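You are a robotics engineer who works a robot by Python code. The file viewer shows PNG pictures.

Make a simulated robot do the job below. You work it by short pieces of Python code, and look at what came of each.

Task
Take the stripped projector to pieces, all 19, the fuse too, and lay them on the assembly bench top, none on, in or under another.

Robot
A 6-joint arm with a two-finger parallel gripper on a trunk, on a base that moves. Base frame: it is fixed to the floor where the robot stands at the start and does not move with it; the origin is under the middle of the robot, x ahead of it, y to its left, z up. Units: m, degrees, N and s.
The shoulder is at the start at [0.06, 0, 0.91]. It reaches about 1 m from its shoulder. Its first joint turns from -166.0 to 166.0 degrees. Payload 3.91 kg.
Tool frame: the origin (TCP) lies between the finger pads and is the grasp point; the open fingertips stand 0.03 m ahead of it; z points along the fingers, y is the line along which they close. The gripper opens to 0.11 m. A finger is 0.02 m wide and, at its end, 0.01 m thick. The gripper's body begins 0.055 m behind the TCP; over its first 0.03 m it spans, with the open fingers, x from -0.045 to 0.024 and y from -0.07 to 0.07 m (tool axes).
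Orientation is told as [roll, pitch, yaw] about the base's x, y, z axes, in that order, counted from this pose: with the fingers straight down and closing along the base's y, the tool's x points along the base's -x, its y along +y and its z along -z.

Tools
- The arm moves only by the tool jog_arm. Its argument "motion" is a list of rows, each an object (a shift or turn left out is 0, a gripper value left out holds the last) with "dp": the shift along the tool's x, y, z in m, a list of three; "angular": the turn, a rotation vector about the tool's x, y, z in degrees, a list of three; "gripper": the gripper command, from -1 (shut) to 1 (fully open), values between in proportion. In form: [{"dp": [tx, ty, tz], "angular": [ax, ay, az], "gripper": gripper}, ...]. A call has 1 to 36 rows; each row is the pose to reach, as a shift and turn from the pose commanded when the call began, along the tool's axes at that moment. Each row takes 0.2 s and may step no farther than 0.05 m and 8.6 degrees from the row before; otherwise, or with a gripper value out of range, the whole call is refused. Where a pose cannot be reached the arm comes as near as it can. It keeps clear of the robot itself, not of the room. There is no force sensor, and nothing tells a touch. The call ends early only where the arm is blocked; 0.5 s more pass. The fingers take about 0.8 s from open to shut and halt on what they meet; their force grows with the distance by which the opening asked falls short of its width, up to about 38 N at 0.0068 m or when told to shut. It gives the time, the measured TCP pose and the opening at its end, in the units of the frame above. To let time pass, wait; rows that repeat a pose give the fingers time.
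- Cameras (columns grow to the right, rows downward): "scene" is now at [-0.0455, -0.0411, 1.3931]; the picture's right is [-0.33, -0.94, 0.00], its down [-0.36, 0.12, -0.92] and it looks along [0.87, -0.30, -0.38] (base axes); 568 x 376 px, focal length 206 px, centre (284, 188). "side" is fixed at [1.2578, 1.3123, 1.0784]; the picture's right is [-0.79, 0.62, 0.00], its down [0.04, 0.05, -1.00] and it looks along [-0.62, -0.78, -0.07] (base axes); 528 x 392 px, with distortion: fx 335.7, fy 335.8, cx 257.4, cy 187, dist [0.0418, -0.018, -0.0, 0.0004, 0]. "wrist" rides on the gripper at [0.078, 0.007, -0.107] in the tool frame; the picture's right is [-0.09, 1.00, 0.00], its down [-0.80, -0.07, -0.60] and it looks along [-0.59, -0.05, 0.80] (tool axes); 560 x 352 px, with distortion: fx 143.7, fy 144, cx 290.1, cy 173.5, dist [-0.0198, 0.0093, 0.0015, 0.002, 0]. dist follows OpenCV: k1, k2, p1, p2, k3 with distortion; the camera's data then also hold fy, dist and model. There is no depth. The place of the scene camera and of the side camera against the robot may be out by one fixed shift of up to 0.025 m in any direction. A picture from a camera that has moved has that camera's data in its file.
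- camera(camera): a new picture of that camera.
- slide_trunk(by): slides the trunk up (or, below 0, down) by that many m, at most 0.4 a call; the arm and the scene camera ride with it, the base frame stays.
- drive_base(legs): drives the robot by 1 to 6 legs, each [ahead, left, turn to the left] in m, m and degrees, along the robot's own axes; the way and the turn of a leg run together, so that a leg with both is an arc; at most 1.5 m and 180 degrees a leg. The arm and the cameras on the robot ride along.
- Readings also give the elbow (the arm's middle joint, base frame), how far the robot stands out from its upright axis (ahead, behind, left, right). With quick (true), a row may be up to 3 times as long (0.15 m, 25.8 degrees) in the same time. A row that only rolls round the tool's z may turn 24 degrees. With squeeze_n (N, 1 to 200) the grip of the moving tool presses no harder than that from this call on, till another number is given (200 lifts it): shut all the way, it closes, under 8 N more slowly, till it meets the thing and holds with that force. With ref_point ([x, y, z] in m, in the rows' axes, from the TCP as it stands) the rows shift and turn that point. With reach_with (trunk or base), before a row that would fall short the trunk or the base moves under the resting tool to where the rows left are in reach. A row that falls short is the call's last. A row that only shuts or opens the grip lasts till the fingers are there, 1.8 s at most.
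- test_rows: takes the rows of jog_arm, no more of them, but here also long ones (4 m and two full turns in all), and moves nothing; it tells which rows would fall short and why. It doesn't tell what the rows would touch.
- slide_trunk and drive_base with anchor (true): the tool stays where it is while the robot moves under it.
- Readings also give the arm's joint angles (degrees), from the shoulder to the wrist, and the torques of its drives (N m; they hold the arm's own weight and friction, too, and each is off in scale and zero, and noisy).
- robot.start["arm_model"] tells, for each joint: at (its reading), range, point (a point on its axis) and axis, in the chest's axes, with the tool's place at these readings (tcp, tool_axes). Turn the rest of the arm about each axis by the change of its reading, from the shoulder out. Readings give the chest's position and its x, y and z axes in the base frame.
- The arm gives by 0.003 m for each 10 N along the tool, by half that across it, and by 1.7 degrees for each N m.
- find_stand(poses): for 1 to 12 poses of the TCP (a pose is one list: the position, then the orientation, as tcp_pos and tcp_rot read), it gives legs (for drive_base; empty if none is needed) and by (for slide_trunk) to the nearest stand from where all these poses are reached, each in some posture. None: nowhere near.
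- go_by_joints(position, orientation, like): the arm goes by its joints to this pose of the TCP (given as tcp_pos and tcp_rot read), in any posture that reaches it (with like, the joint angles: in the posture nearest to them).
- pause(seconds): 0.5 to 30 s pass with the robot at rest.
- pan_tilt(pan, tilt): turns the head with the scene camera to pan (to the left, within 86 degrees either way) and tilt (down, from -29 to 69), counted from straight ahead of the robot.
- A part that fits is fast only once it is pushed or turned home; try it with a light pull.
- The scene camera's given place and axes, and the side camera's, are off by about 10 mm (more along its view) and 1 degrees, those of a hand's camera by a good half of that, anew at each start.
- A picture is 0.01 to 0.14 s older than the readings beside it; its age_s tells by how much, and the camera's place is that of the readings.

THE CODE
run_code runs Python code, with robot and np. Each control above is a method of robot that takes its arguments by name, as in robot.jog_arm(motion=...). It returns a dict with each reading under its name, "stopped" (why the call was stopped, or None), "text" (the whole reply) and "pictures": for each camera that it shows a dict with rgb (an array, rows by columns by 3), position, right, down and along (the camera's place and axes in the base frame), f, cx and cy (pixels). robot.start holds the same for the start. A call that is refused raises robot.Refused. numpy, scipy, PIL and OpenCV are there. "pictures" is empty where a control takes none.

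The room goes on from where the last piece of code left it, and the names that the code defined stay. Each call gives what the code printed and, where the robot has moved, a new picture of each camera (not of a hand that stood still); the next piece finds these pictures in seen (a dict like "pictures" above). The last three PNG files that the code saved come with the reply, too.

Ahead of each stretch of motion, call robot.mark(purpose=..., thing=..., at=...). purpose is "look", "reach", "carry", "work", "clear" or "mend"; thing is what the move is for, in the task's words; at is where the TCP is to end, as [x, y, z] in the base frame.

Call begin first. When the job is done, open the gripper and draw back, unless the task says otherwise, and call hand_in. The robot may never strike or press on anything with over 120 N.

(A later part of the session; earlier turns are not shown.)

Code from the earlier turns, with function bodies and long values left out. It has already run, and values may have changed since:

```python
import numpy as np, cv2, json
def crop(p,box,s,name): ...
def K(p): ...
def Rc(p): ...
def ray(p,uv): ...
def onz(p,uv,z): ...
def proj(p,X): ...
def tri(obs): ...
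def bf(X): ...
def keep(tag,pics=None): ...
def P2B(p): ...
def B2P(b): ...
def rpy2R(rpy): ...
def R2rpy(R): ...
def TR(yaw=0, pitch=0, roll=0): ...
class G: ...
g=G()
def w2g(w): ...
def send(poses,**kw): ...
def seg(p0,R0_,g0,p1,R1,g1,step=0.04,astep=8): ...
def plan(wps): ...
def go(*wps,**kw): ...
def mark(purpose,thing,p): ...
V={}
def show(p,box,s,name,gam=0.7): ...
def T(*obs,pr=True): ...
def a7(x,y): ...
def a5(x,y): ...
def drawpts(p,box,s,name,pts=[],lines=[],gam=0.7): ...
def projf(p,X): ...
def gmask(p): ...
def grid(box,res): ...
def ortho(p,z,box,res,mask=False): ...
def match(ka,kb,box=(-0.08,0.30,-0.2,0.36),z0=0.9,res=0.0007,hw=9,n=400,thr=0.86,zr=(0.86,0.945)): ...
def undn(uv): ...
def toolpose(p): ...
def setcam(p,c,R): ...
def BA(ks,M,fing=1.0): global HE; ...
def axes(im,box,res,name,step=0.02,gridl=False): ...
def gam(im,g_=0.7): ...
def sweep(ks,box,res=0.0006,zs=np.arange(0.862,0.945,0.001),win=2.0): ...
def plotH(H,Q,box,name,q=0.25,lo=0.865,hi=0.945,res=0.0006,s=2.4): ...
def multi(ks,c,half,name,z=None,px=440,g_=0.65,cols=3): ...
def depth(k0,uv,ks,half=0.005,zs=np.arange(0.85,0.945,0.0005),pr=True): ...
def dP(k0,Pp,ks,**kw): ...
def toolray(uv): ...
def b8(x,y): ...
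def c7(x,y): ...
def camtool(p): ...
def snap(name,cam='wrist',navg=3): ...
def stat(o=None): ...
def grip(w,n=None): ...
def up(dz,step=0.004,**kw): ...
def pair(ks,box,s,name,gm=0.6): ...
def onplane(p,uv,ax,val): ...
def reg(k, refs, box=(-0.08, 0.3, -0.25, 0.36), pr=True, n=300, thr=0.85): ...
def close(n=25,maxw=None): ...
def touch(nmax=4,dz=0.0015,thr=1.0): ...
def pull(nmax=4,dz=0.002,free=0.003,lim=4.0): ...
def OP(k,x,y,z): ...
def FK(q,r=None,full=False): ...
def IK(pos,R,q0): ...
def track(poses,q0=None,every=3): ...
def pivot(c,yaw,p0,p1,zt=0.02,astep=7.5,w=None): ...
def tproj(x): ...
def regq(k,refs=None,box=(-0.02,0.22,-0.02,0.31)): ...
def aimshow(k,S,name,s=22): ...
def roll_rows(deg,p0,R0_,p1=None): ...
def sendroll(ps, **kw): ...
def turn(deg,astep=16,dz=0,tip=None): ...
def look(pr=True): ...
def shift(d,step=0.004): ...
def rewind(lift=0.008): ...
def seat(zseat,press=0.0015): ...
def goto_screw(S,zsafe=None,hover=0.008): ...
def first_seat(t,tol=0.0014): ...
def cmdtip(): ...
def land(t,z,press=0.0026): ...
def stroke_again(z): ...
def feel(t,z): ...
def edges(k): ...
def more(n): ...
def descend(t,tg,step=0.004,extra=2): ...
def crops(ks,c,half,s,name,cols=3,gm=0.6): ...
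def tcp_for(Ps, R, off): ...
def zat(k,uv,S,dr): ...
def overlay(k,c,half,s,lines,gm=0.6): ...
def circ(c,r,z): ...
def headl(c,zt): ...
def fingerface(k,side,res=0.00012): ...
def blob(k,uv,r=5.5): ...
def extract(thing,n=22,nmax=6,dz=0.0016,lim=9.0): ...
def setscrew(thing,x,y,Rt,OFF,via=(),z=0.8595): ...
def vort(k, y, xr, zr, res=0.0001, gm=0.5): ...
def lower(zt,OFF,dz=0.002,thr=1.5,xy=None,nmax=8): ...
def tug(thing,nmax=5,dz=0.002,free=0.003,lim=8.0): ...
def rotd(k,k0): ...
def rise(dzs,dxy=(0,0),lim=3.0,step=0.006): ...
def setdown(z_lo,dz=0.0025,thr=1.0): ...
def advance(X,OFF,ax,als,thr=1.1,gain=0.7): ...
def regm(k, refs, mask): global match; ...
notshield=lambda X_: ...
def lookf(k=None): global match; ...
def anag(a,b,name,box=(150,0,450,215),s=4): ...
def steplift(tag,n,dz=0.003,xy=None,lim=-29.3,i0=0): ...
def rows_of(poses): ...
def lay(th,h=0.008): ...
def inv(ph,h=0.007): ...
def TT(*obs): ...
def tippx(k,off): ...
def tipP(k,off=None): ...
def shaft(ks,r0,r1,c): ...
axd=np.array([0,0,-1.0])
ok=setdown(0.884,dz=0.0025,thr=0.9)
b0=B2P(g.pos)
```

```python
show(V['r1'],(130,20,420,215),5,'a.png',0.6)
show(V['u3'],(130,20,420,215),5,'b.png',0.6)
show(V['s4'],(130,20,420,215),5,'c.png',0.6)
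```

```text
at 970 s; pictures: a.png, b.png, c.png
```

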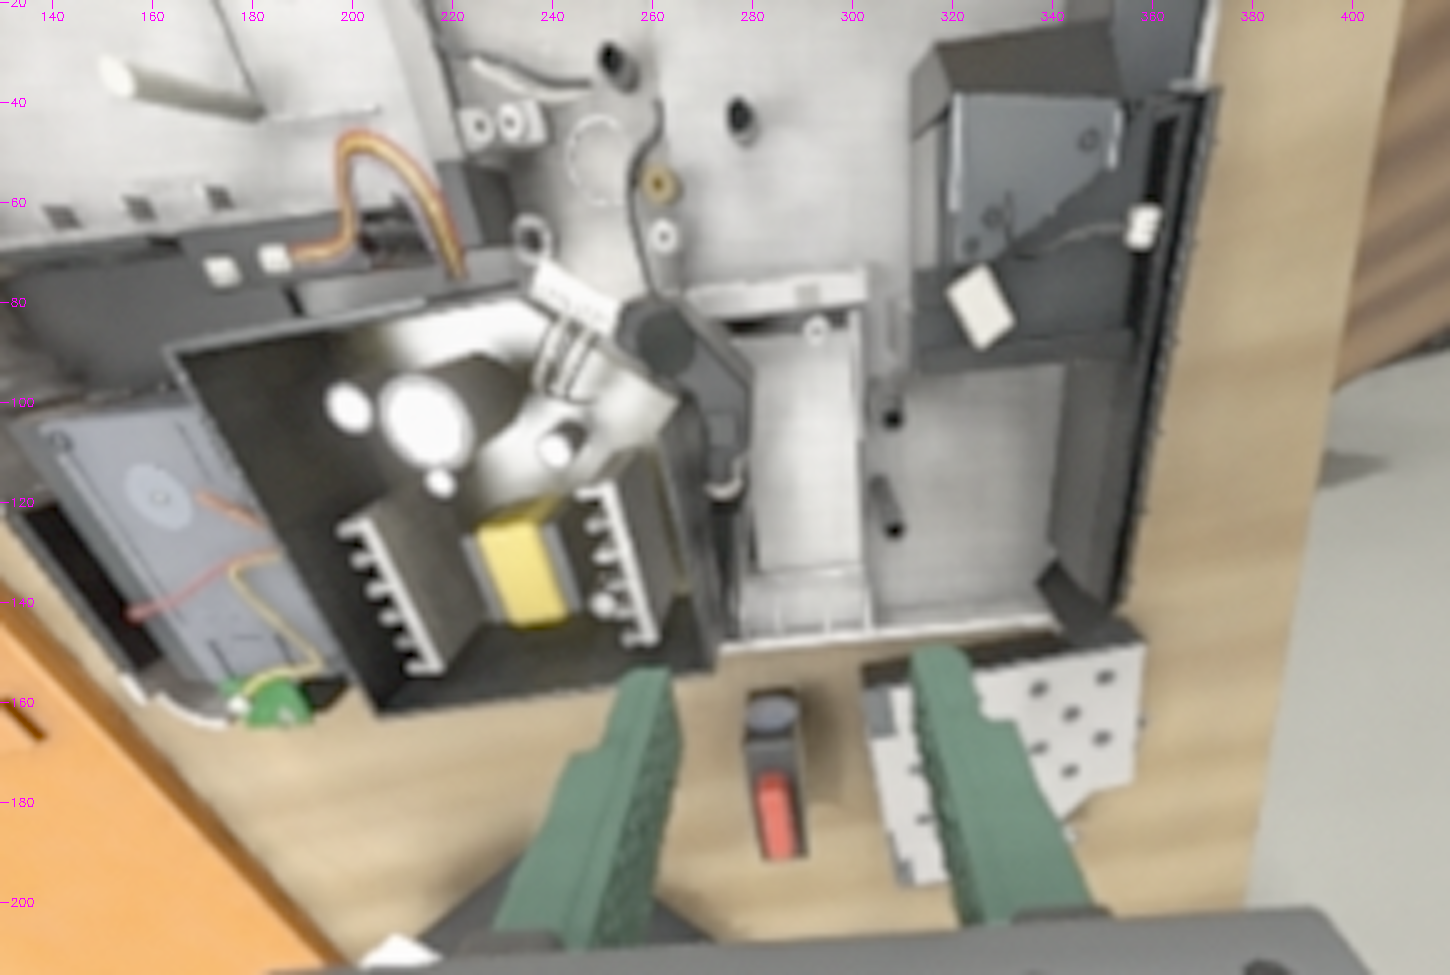

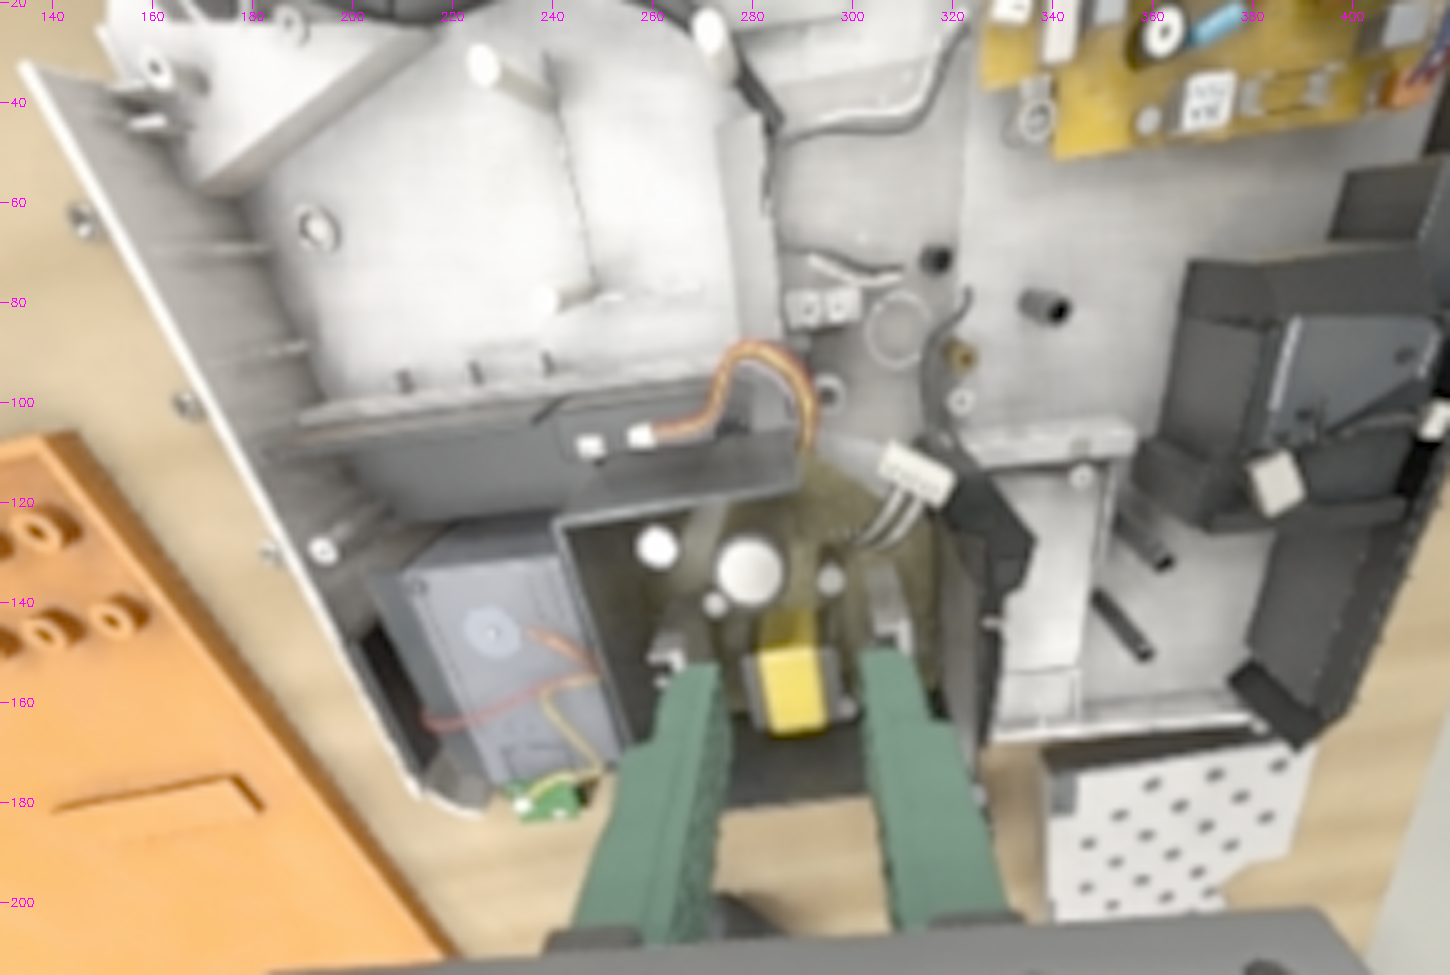

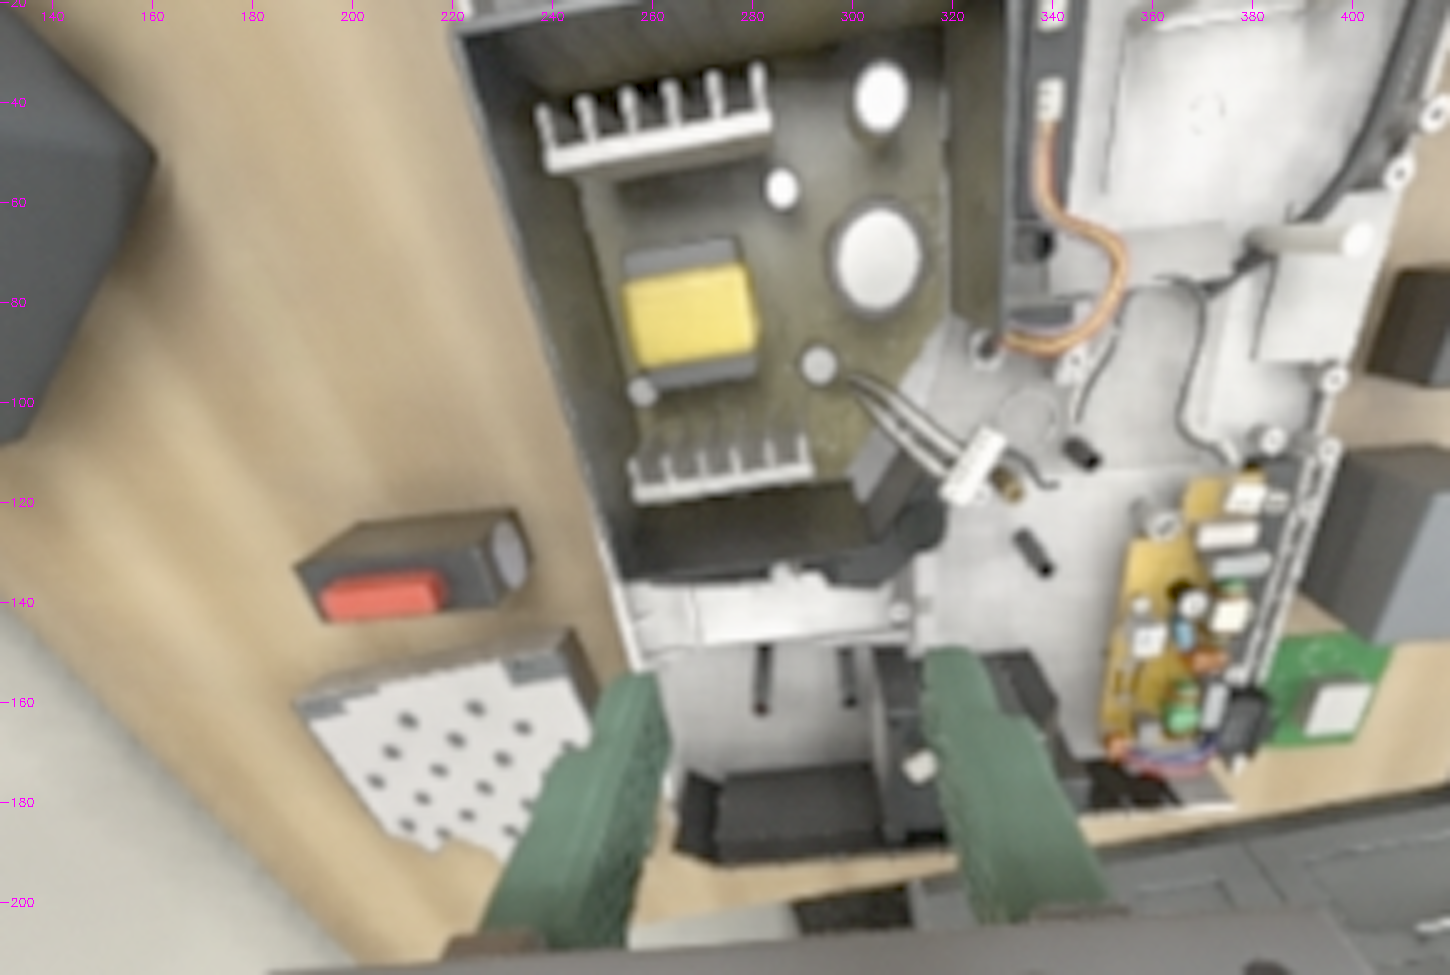

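```python
print([ (k,np.round(B2P(p['position'])*1000).astype(int).tolist()) for k,p in V.items() if 'tcp' not in p and p['rgb'].shape[1]==568])
im=seen['scene']
ks=[k for k,p in V.items() if 'tcp' not in p and p['rgb'].shape[1]==568]
multi(['st','q4','q5','v1','g3','p6'],(0.28,-0.32,0.856),0.27,'a.png',px=480,g_=1.0)
```

```text
[('e1c', [-471, -141, 1472]), ('c1', [-471, -141, 1472]), ('g1c', [-471, -144, 1472]), ('sc1', [-470, -140, 1472]), ('p1c', [-470, -141, 1472]), ('p2c', [-470, -142, 1472]), ('p4c', [-469, -143, 1472]), ('p7c', [-470, -142, 1472]), ('q1c', [-470, -141, 1472]), ('q2c', [-470, -142, 1472]), ('q3c', [-469, -143, 1472]), ('q4c', [-470, -142, 1472]), ('i6s', [-471, -142, 1472]), ('n4c', [-471, -141, 1472]), ('n9c', [-471, -143, 1472])]
at 970 s; pictures: a.png
```

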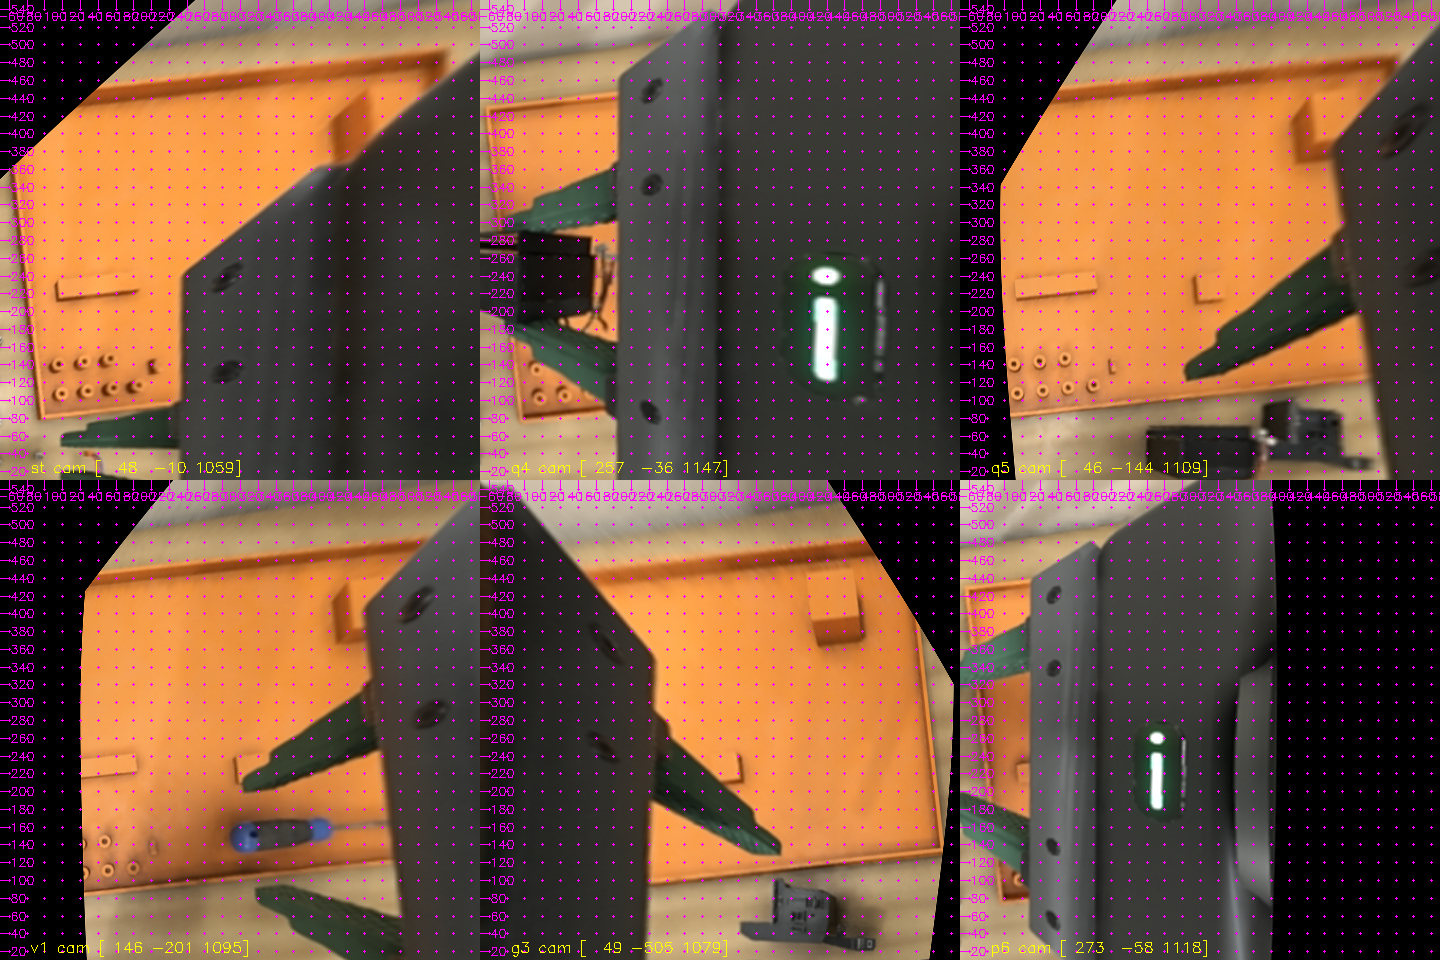

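```python
show(V['n4'],(270,50,520,215),5.6,'a.png',0.55)
show(V['s1'],(270,100,460,215),7.4,'b.png',0.55)
snap('n9s','side',8)
show(V['n9s'],(10,180,170,250),9,'c.png',0.6)
```

```text
at 970 s; pictures: a.png, b.png, c.png
```

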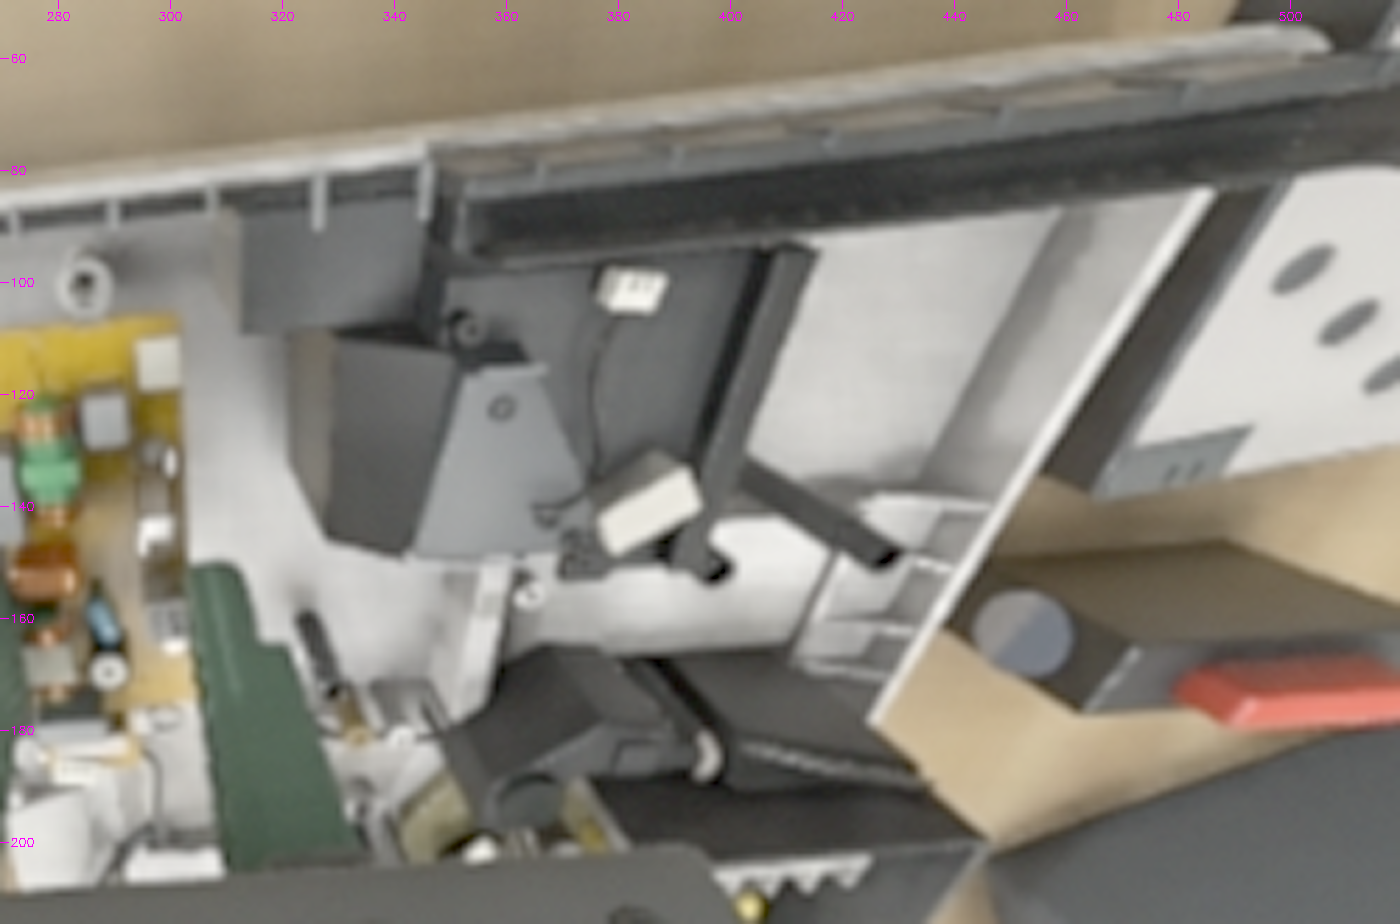

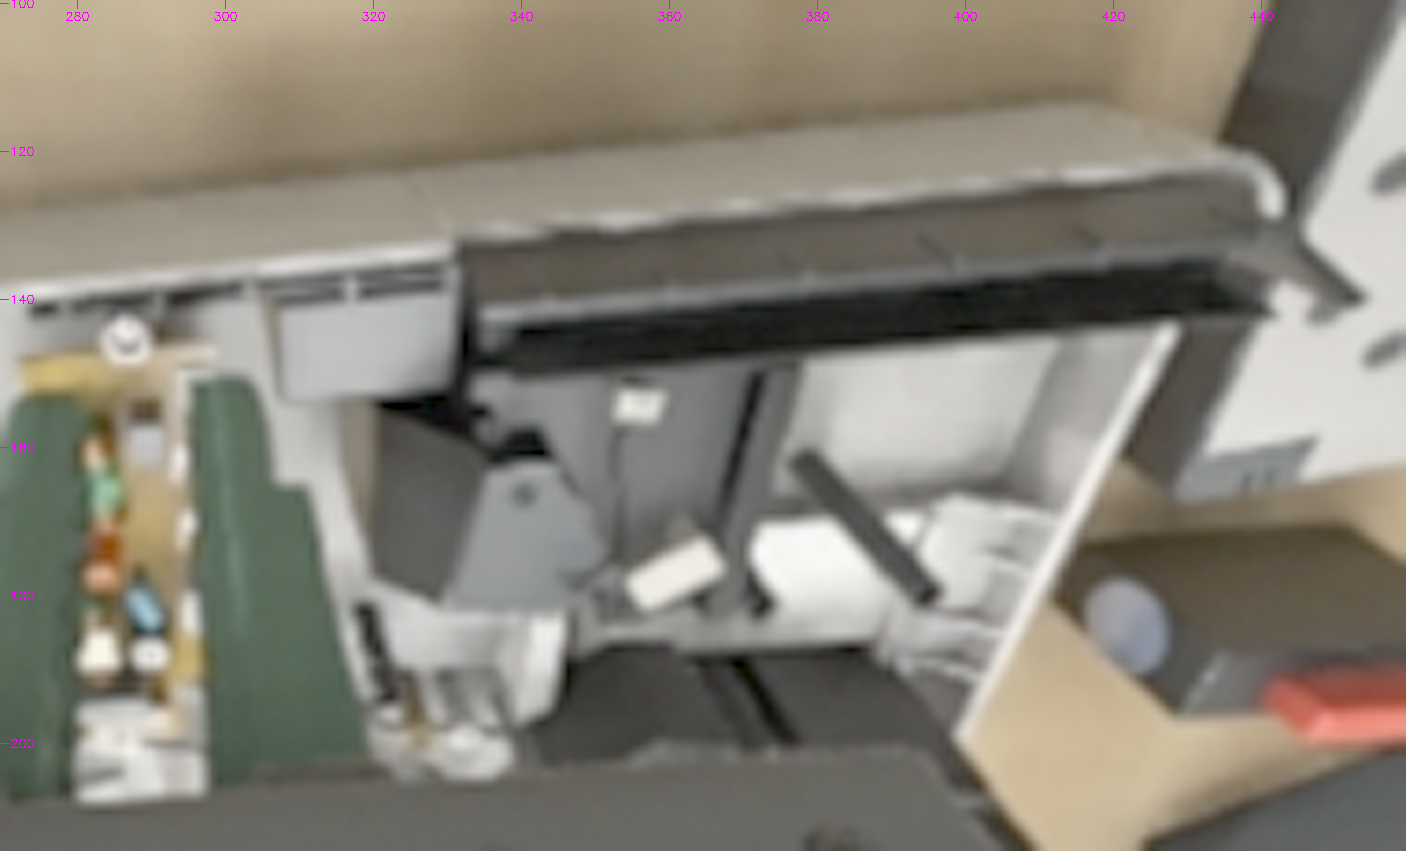

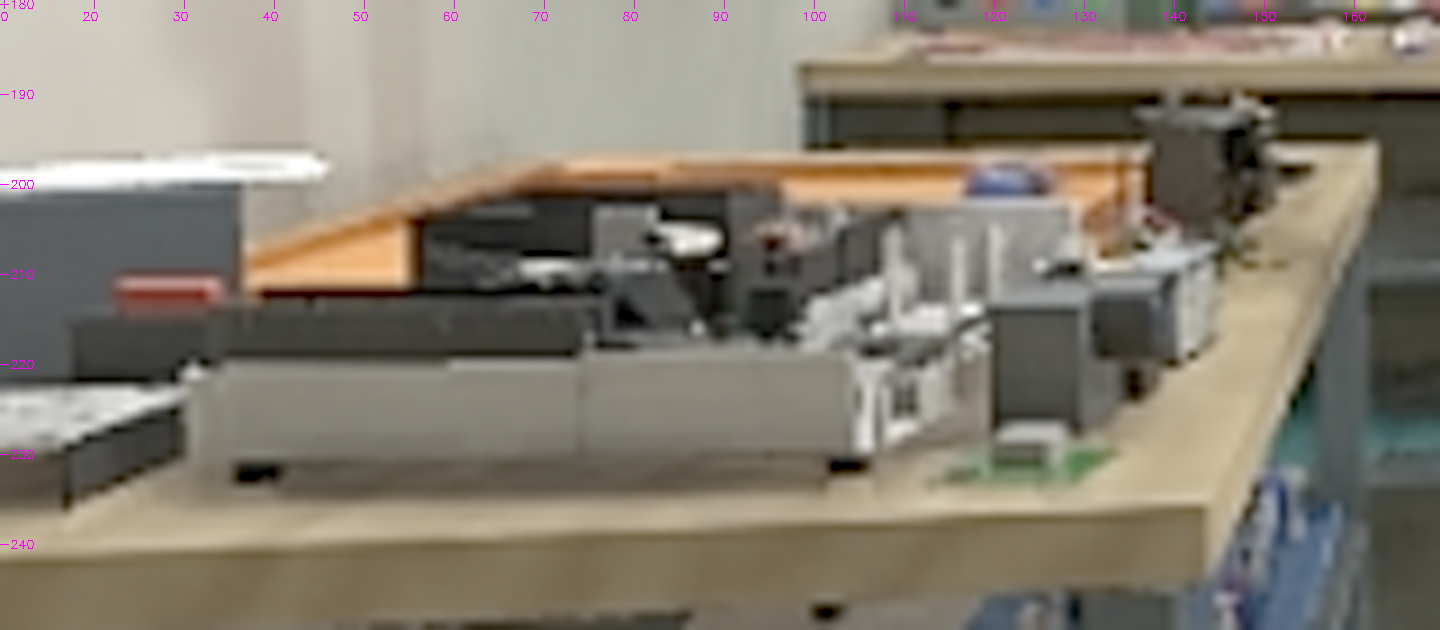

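```python
multi(['r1','r2','n6','n4','s1','u3'],(0.145,0.262,0.905),0.085,'a.png',px=480,g_=0.5)
multi(['r1','r2','n6','n4','s4','u3'],(0.135,0.180,0.903),0.045,'b.png',px=480,g_=0.45)
```

```text
at 970 s; pictures: a.png, b.png
```

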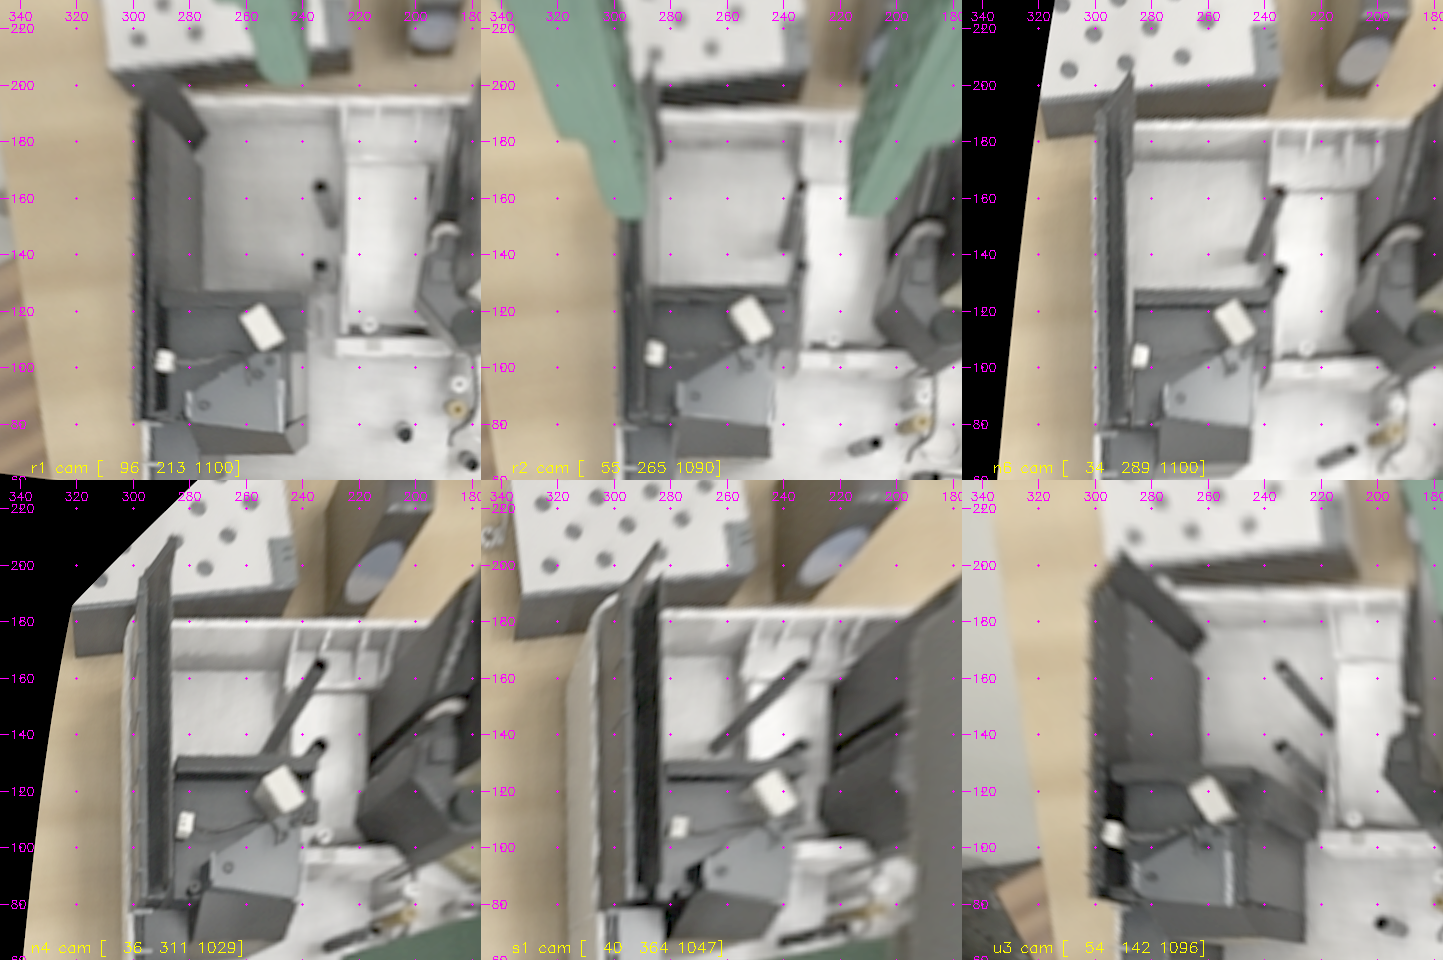

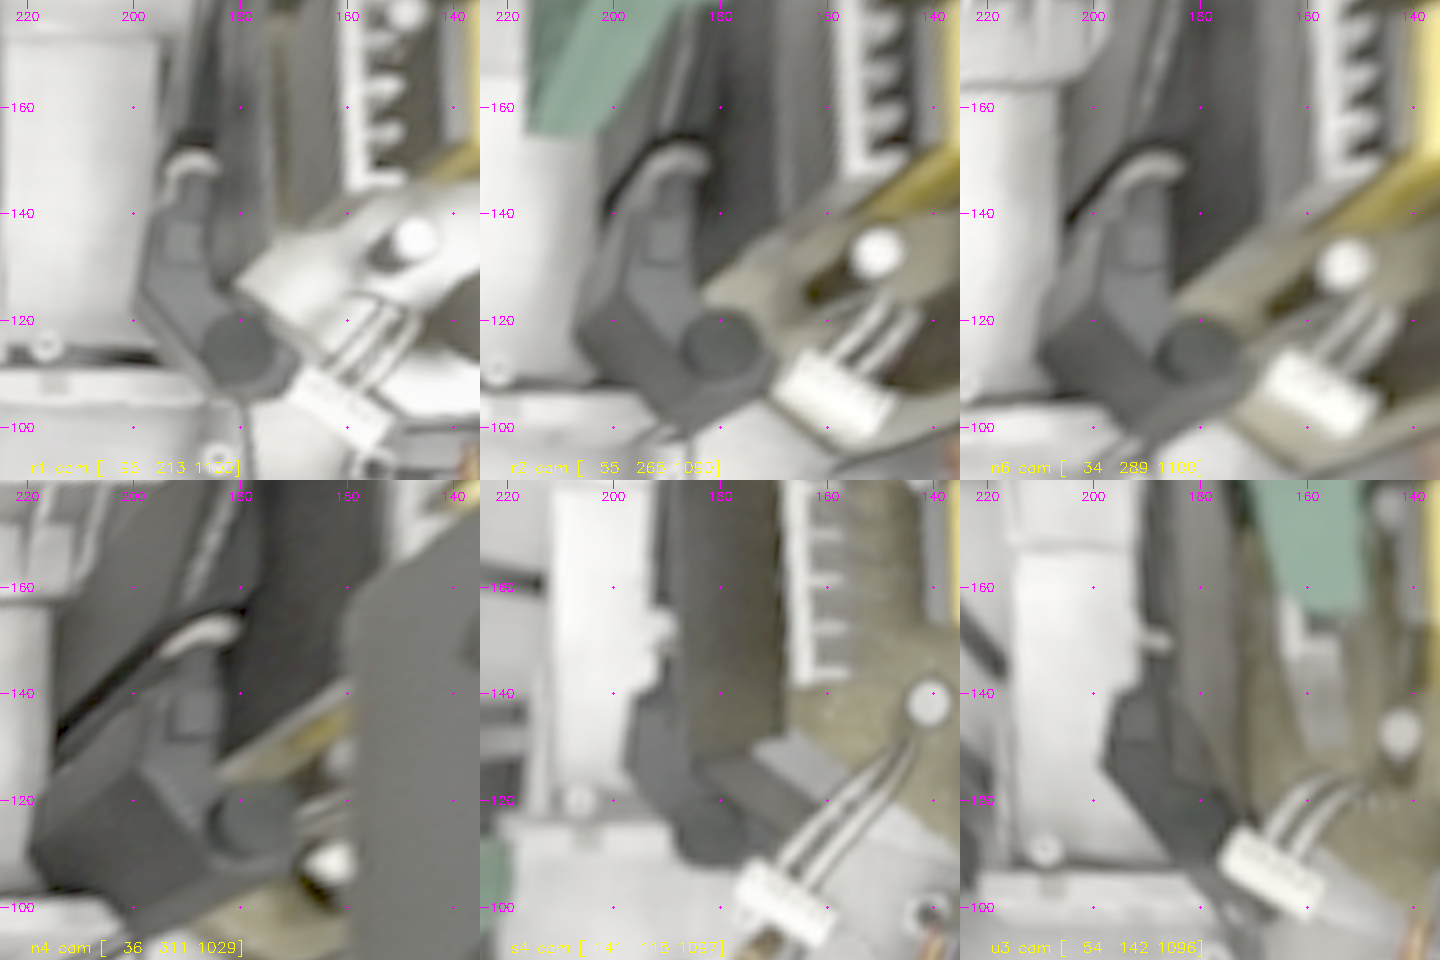

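```python
multi(['r1','u3','s4','w4','w5','h1'],(0.095,0.075,0.903),0.075,'a.png',px=480,g_=0.5)
multi(['r1','u3','p2','q2','w5','h1'],(0.175,0.04,0.900),0.05,'b.png',px=480,g_=0.55)
```

```text
at 970 s; pictures: a.png, b.png
```

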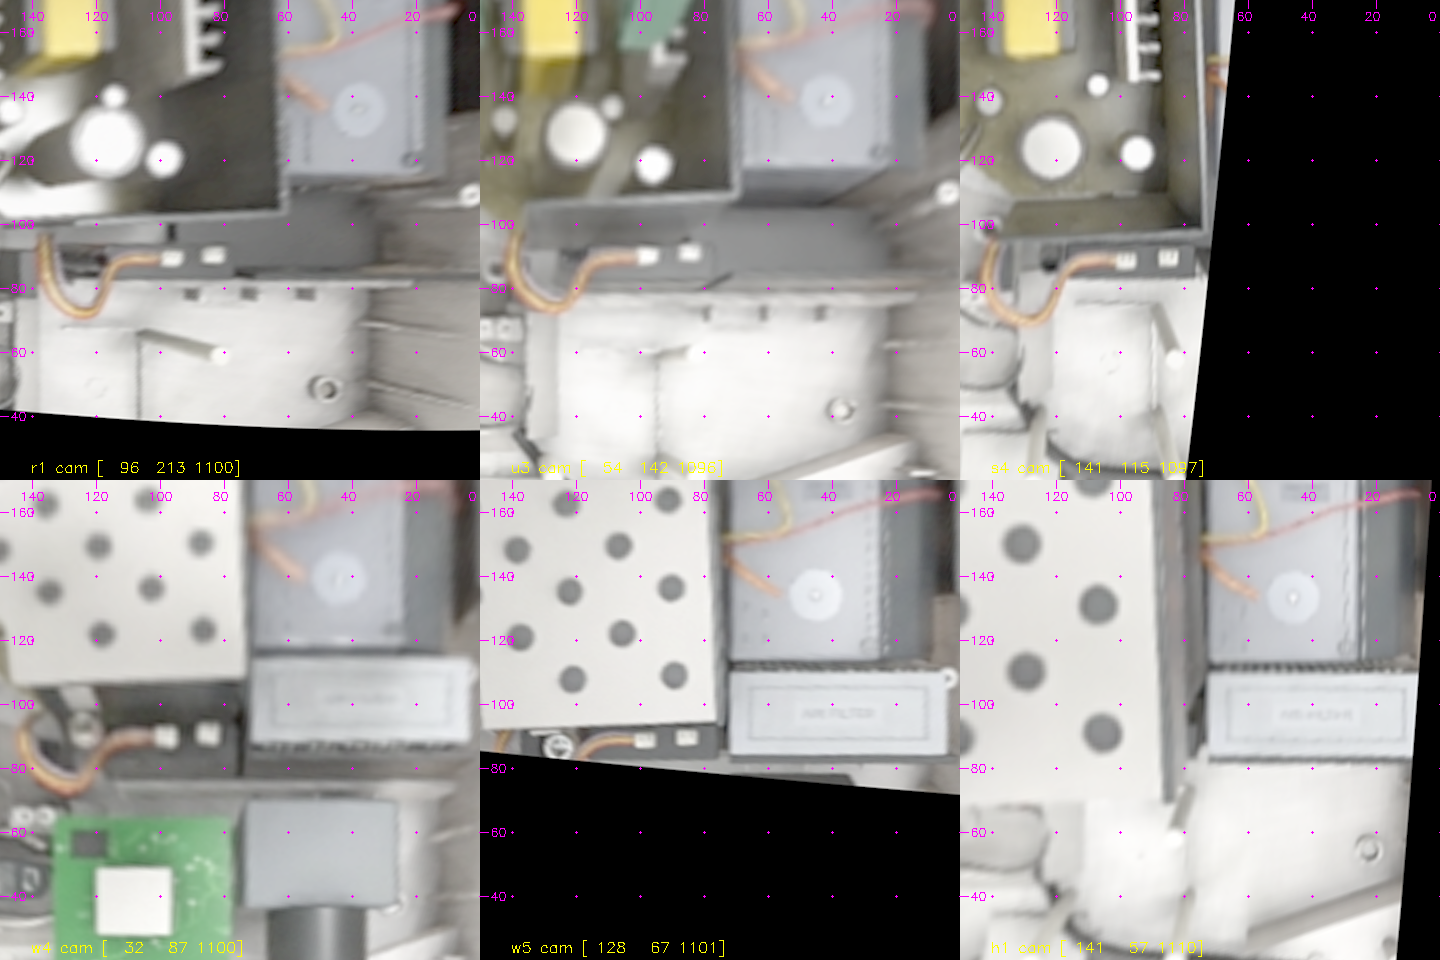

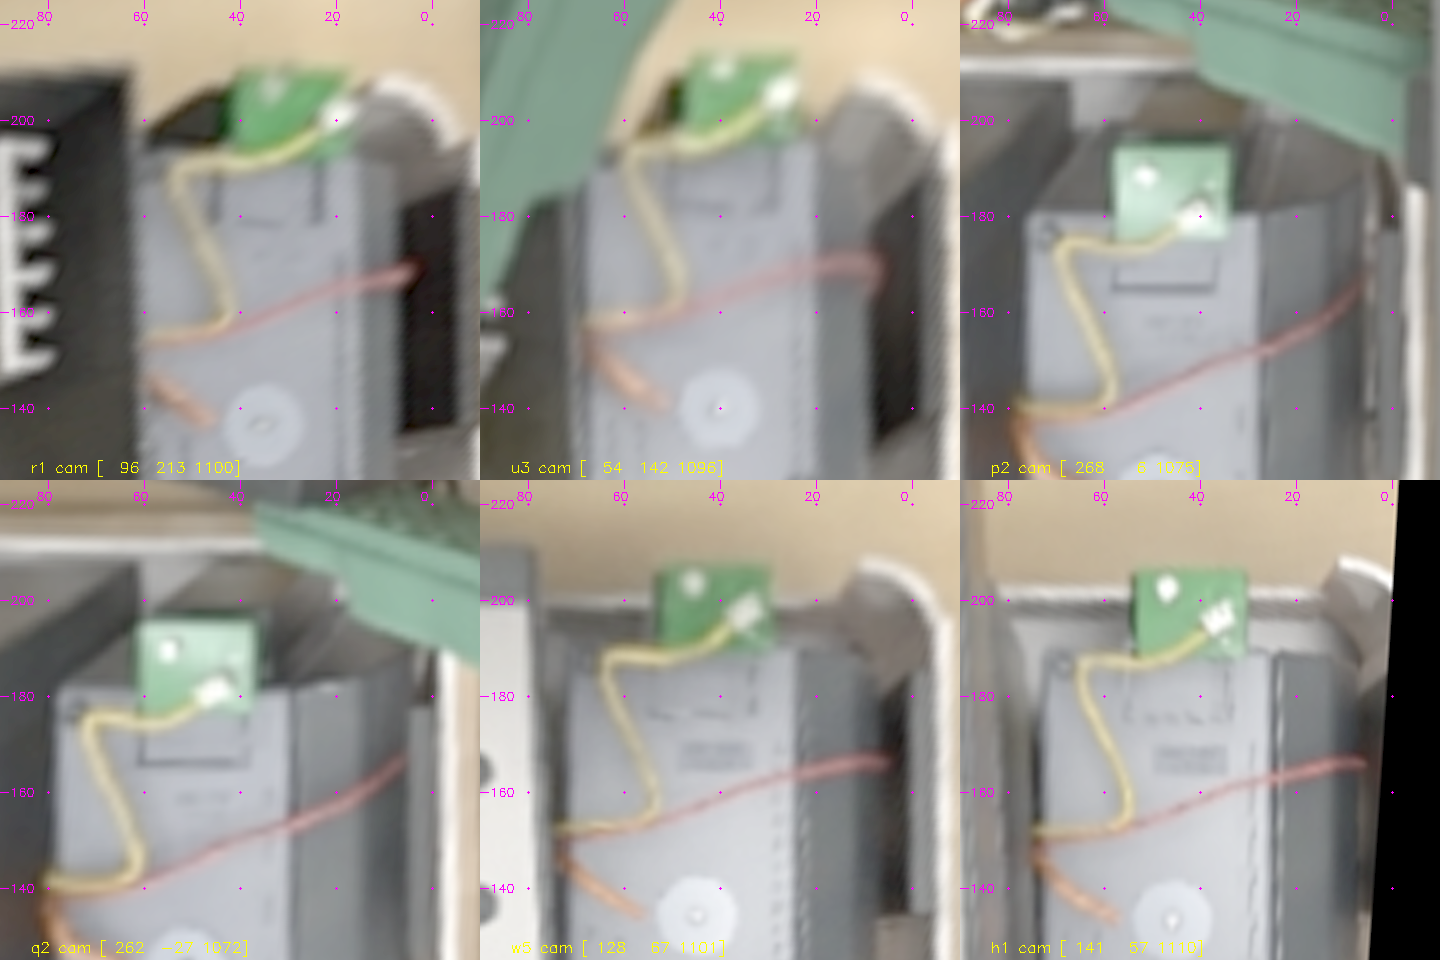

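```python
OFF=(0,0,0.030);X=np.array([0.150,0.293,0.8955]);Rt=TR(0)
tg=tcp_for(X,Rt,OFF);mark('reach','side vent of the projector',tg)
go({'p':(0.075,0.05,1.0),'w':0.034},{'p':(0.115,0.255,0.995),'w':0.026})
snap('o1',navg=5)
go({'p':tg+[0.001,0.001,0.045]},{'p':tg+[0.001,0.001,0.026],'step':0.012})
lookf('o2')
show(V['o1'],(150,10,400,215),5.6,'a.png',0.65)
show(V['o2'],(220,60,360,215),7,'b.png',0.55)
```

```text
t 974.0 P [113.1 254.5 993.3] err [-1.9 -0.5 -1.7] rot [0.0, -0.1, -33.7] w 0.0256 tq [-0.15, -24.11, -0.13, -7.51, -0.75, -0.12, -0.26] j [-36.6, 46.2, 0.0, 62.9, 0.0, 70.7, 45.2] cz 1.0298
t 975.2 P [150.3 292.6 949.2] err [-0.7 -1.4 -2.3] rot [0.0, 0.0, -33.7] w 0.0256 tq [-0.41, -27.71, -0.08, -7.54, -0.77, -0.11, -0.27] j [-36.6, 55.3, 0.0, 52.9, 0.0, 71.6, 45.2] cz 1.0298
   o2 tcp [152.7 291.8 949. ] cmd [151.  294.  951.5]
at 975 s; pictures: scene, wrist, side, a.png, b.png
```

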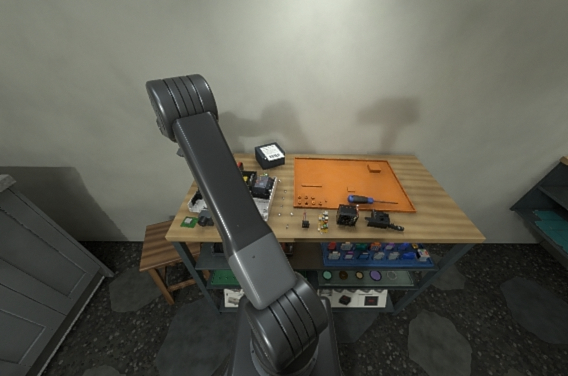

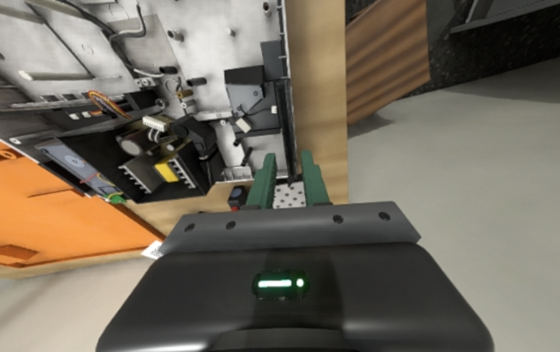

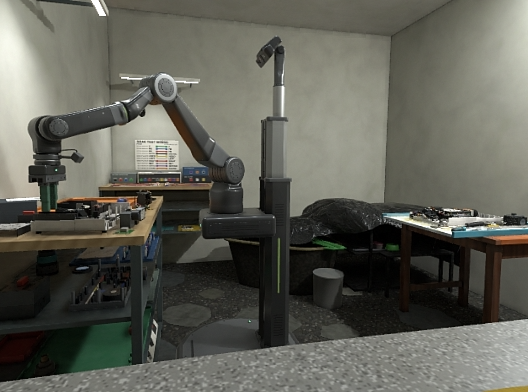

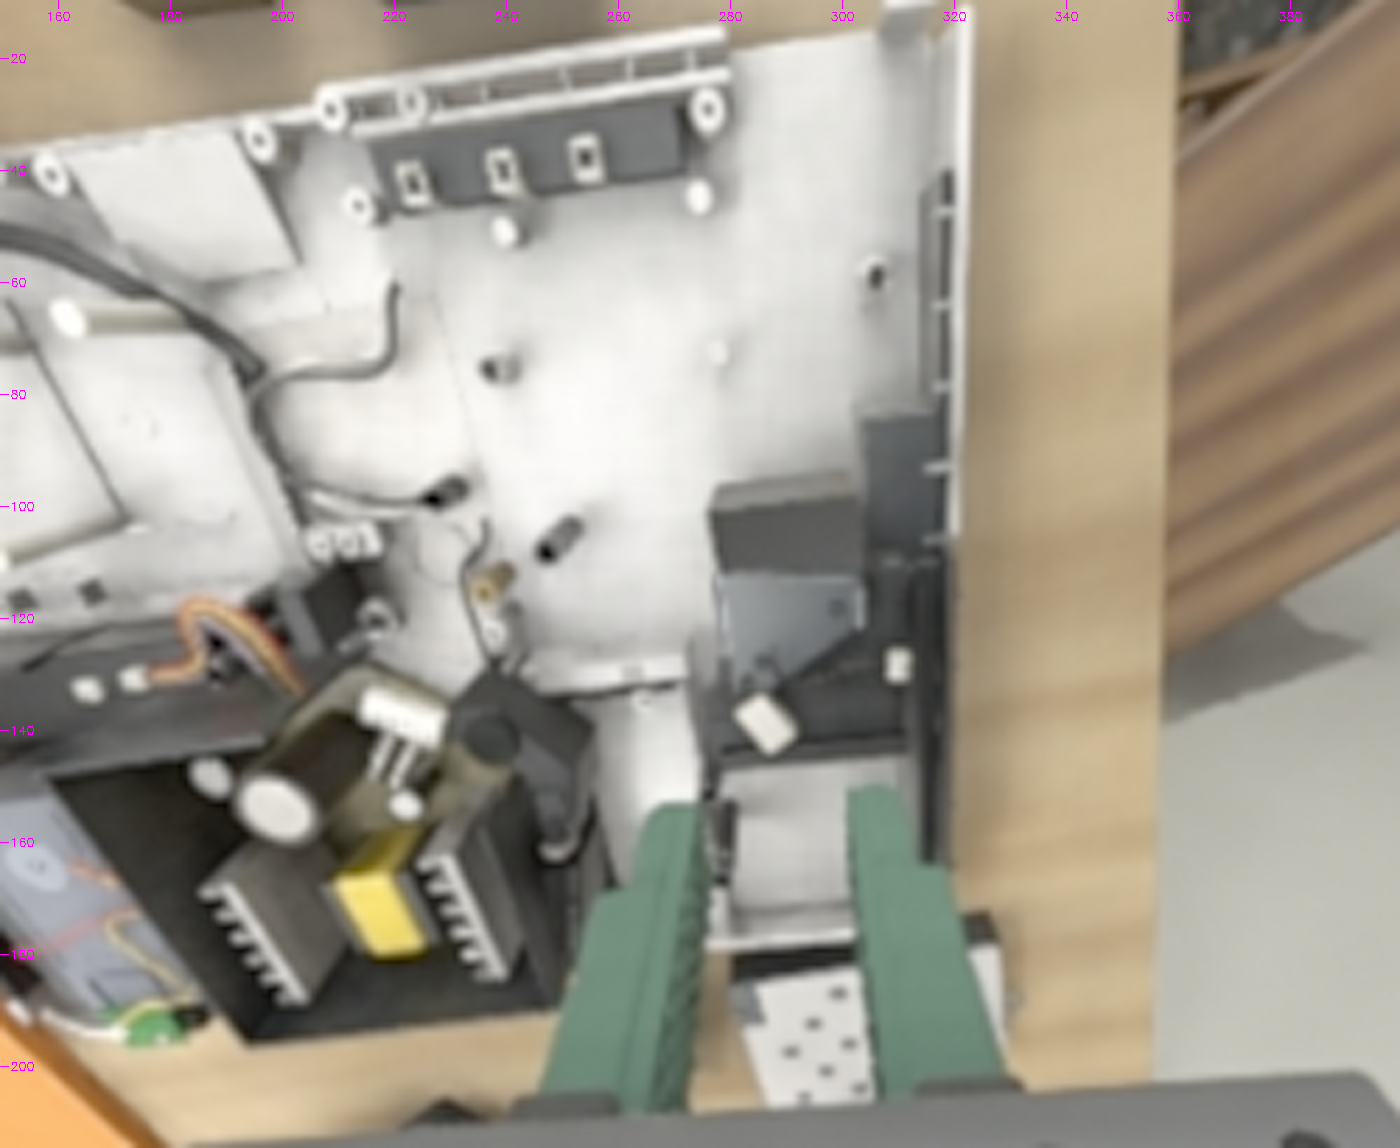

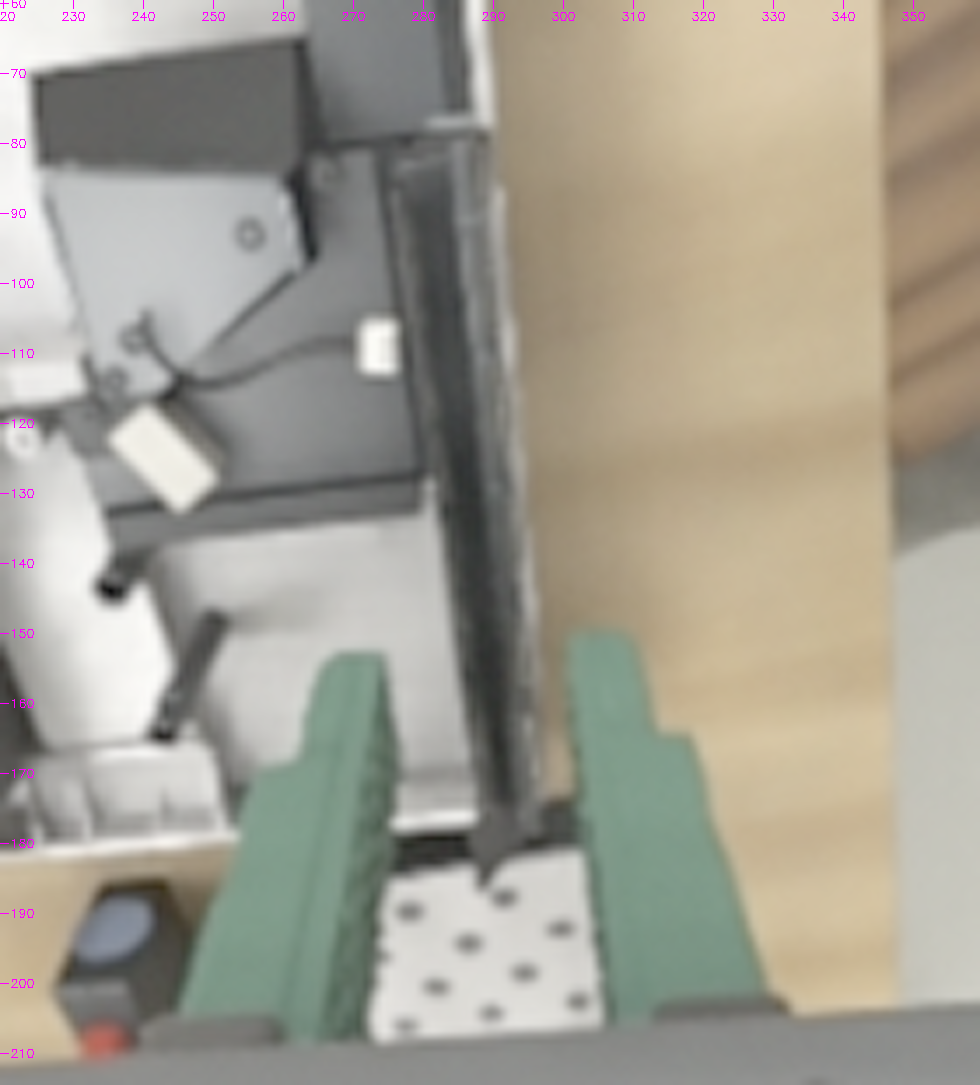

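```python
X=np.array([0.152,0.2938,0.896])
ok=advance(X,OFF,axd,[-0.013,-0.006,0.0],thr=0.9)
print(ok)
if ok:
    close(30,0.018);lookf('o3');snap('o3s','side',6)
show(V[g.k],(220,60,360,215),7,'b.png',0.55)
```

```text
t 976.0 P [149.7 293.8 941.3] err [-0.8 -1.4 -0.2] rot [0.0, 0.0, -33.7] w 0.0256 tq [-0.72, -27.34, 0.11, -7.46, -0.78, -0.1, -0.27] j [-36.8, 55.9, 0.0, 53.3, 0.0, 70.7, 45.4] cz 1.0298
   t340 tcp [150.8 293.3 940.7] cmd [150.5 295.2 941.5]
   lat [-1.3 -0.5  0. ] along -14.7
t 976.9 P [150.3 293.4 931. ] err [-1.1 -2.2 -1.7] rot [0.0, 0.0, -33.7] w 0.0256 tq [-0.75, -27.81, -0.16, -7.2, -0.82, -0.09, -0.21] j [-36.8, 56.6, 0.0, 53.5, 0.0, 69.7, 45.4] cz 1.0298
   t341 tcp [152.  293.6 930.9] cmd [151.4 295.6 932.7]
   lat [-0.1 -0.1  0. ] along -4.9
t 977.6 P [149.8 294.2 926.3] err [-1.6 -1.5 -1.5] rot [0.0, 0.0, -33.7] w 0.0256 tq [-0.62, -27.56, -0.27, -7.21, -0.75, -0.09, -0.25] j [-36.8, 56.9, 0.0, 53.8, 0.0, 69.2, 45.4] cz 1.0298
   t342 tcp [151.6 293.5 926.1] cmd [151.5 295.7 927.8]
   lat [-0.4 -0.3  0. ] along -0.1
True
t 978.8 P [149.8 294.3 926.2] err [-1.7 -1.4 -1.6] rot [-0.1, 0.2, -33.3] w 0.0106 tq [-0.4, -27.3, 0.08, -8.18, -0.89, -0.51, -0.05] j [-36.8, 57.1, 0.0, 53.4, 0.1, 69.6, 44.9] cz 1.0298
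   o3 tcp [151.5 293.4 925.9] cmd [151.5 295.7 927.8]
at 979 s; pictures: scene, wrist, side, b.png
```

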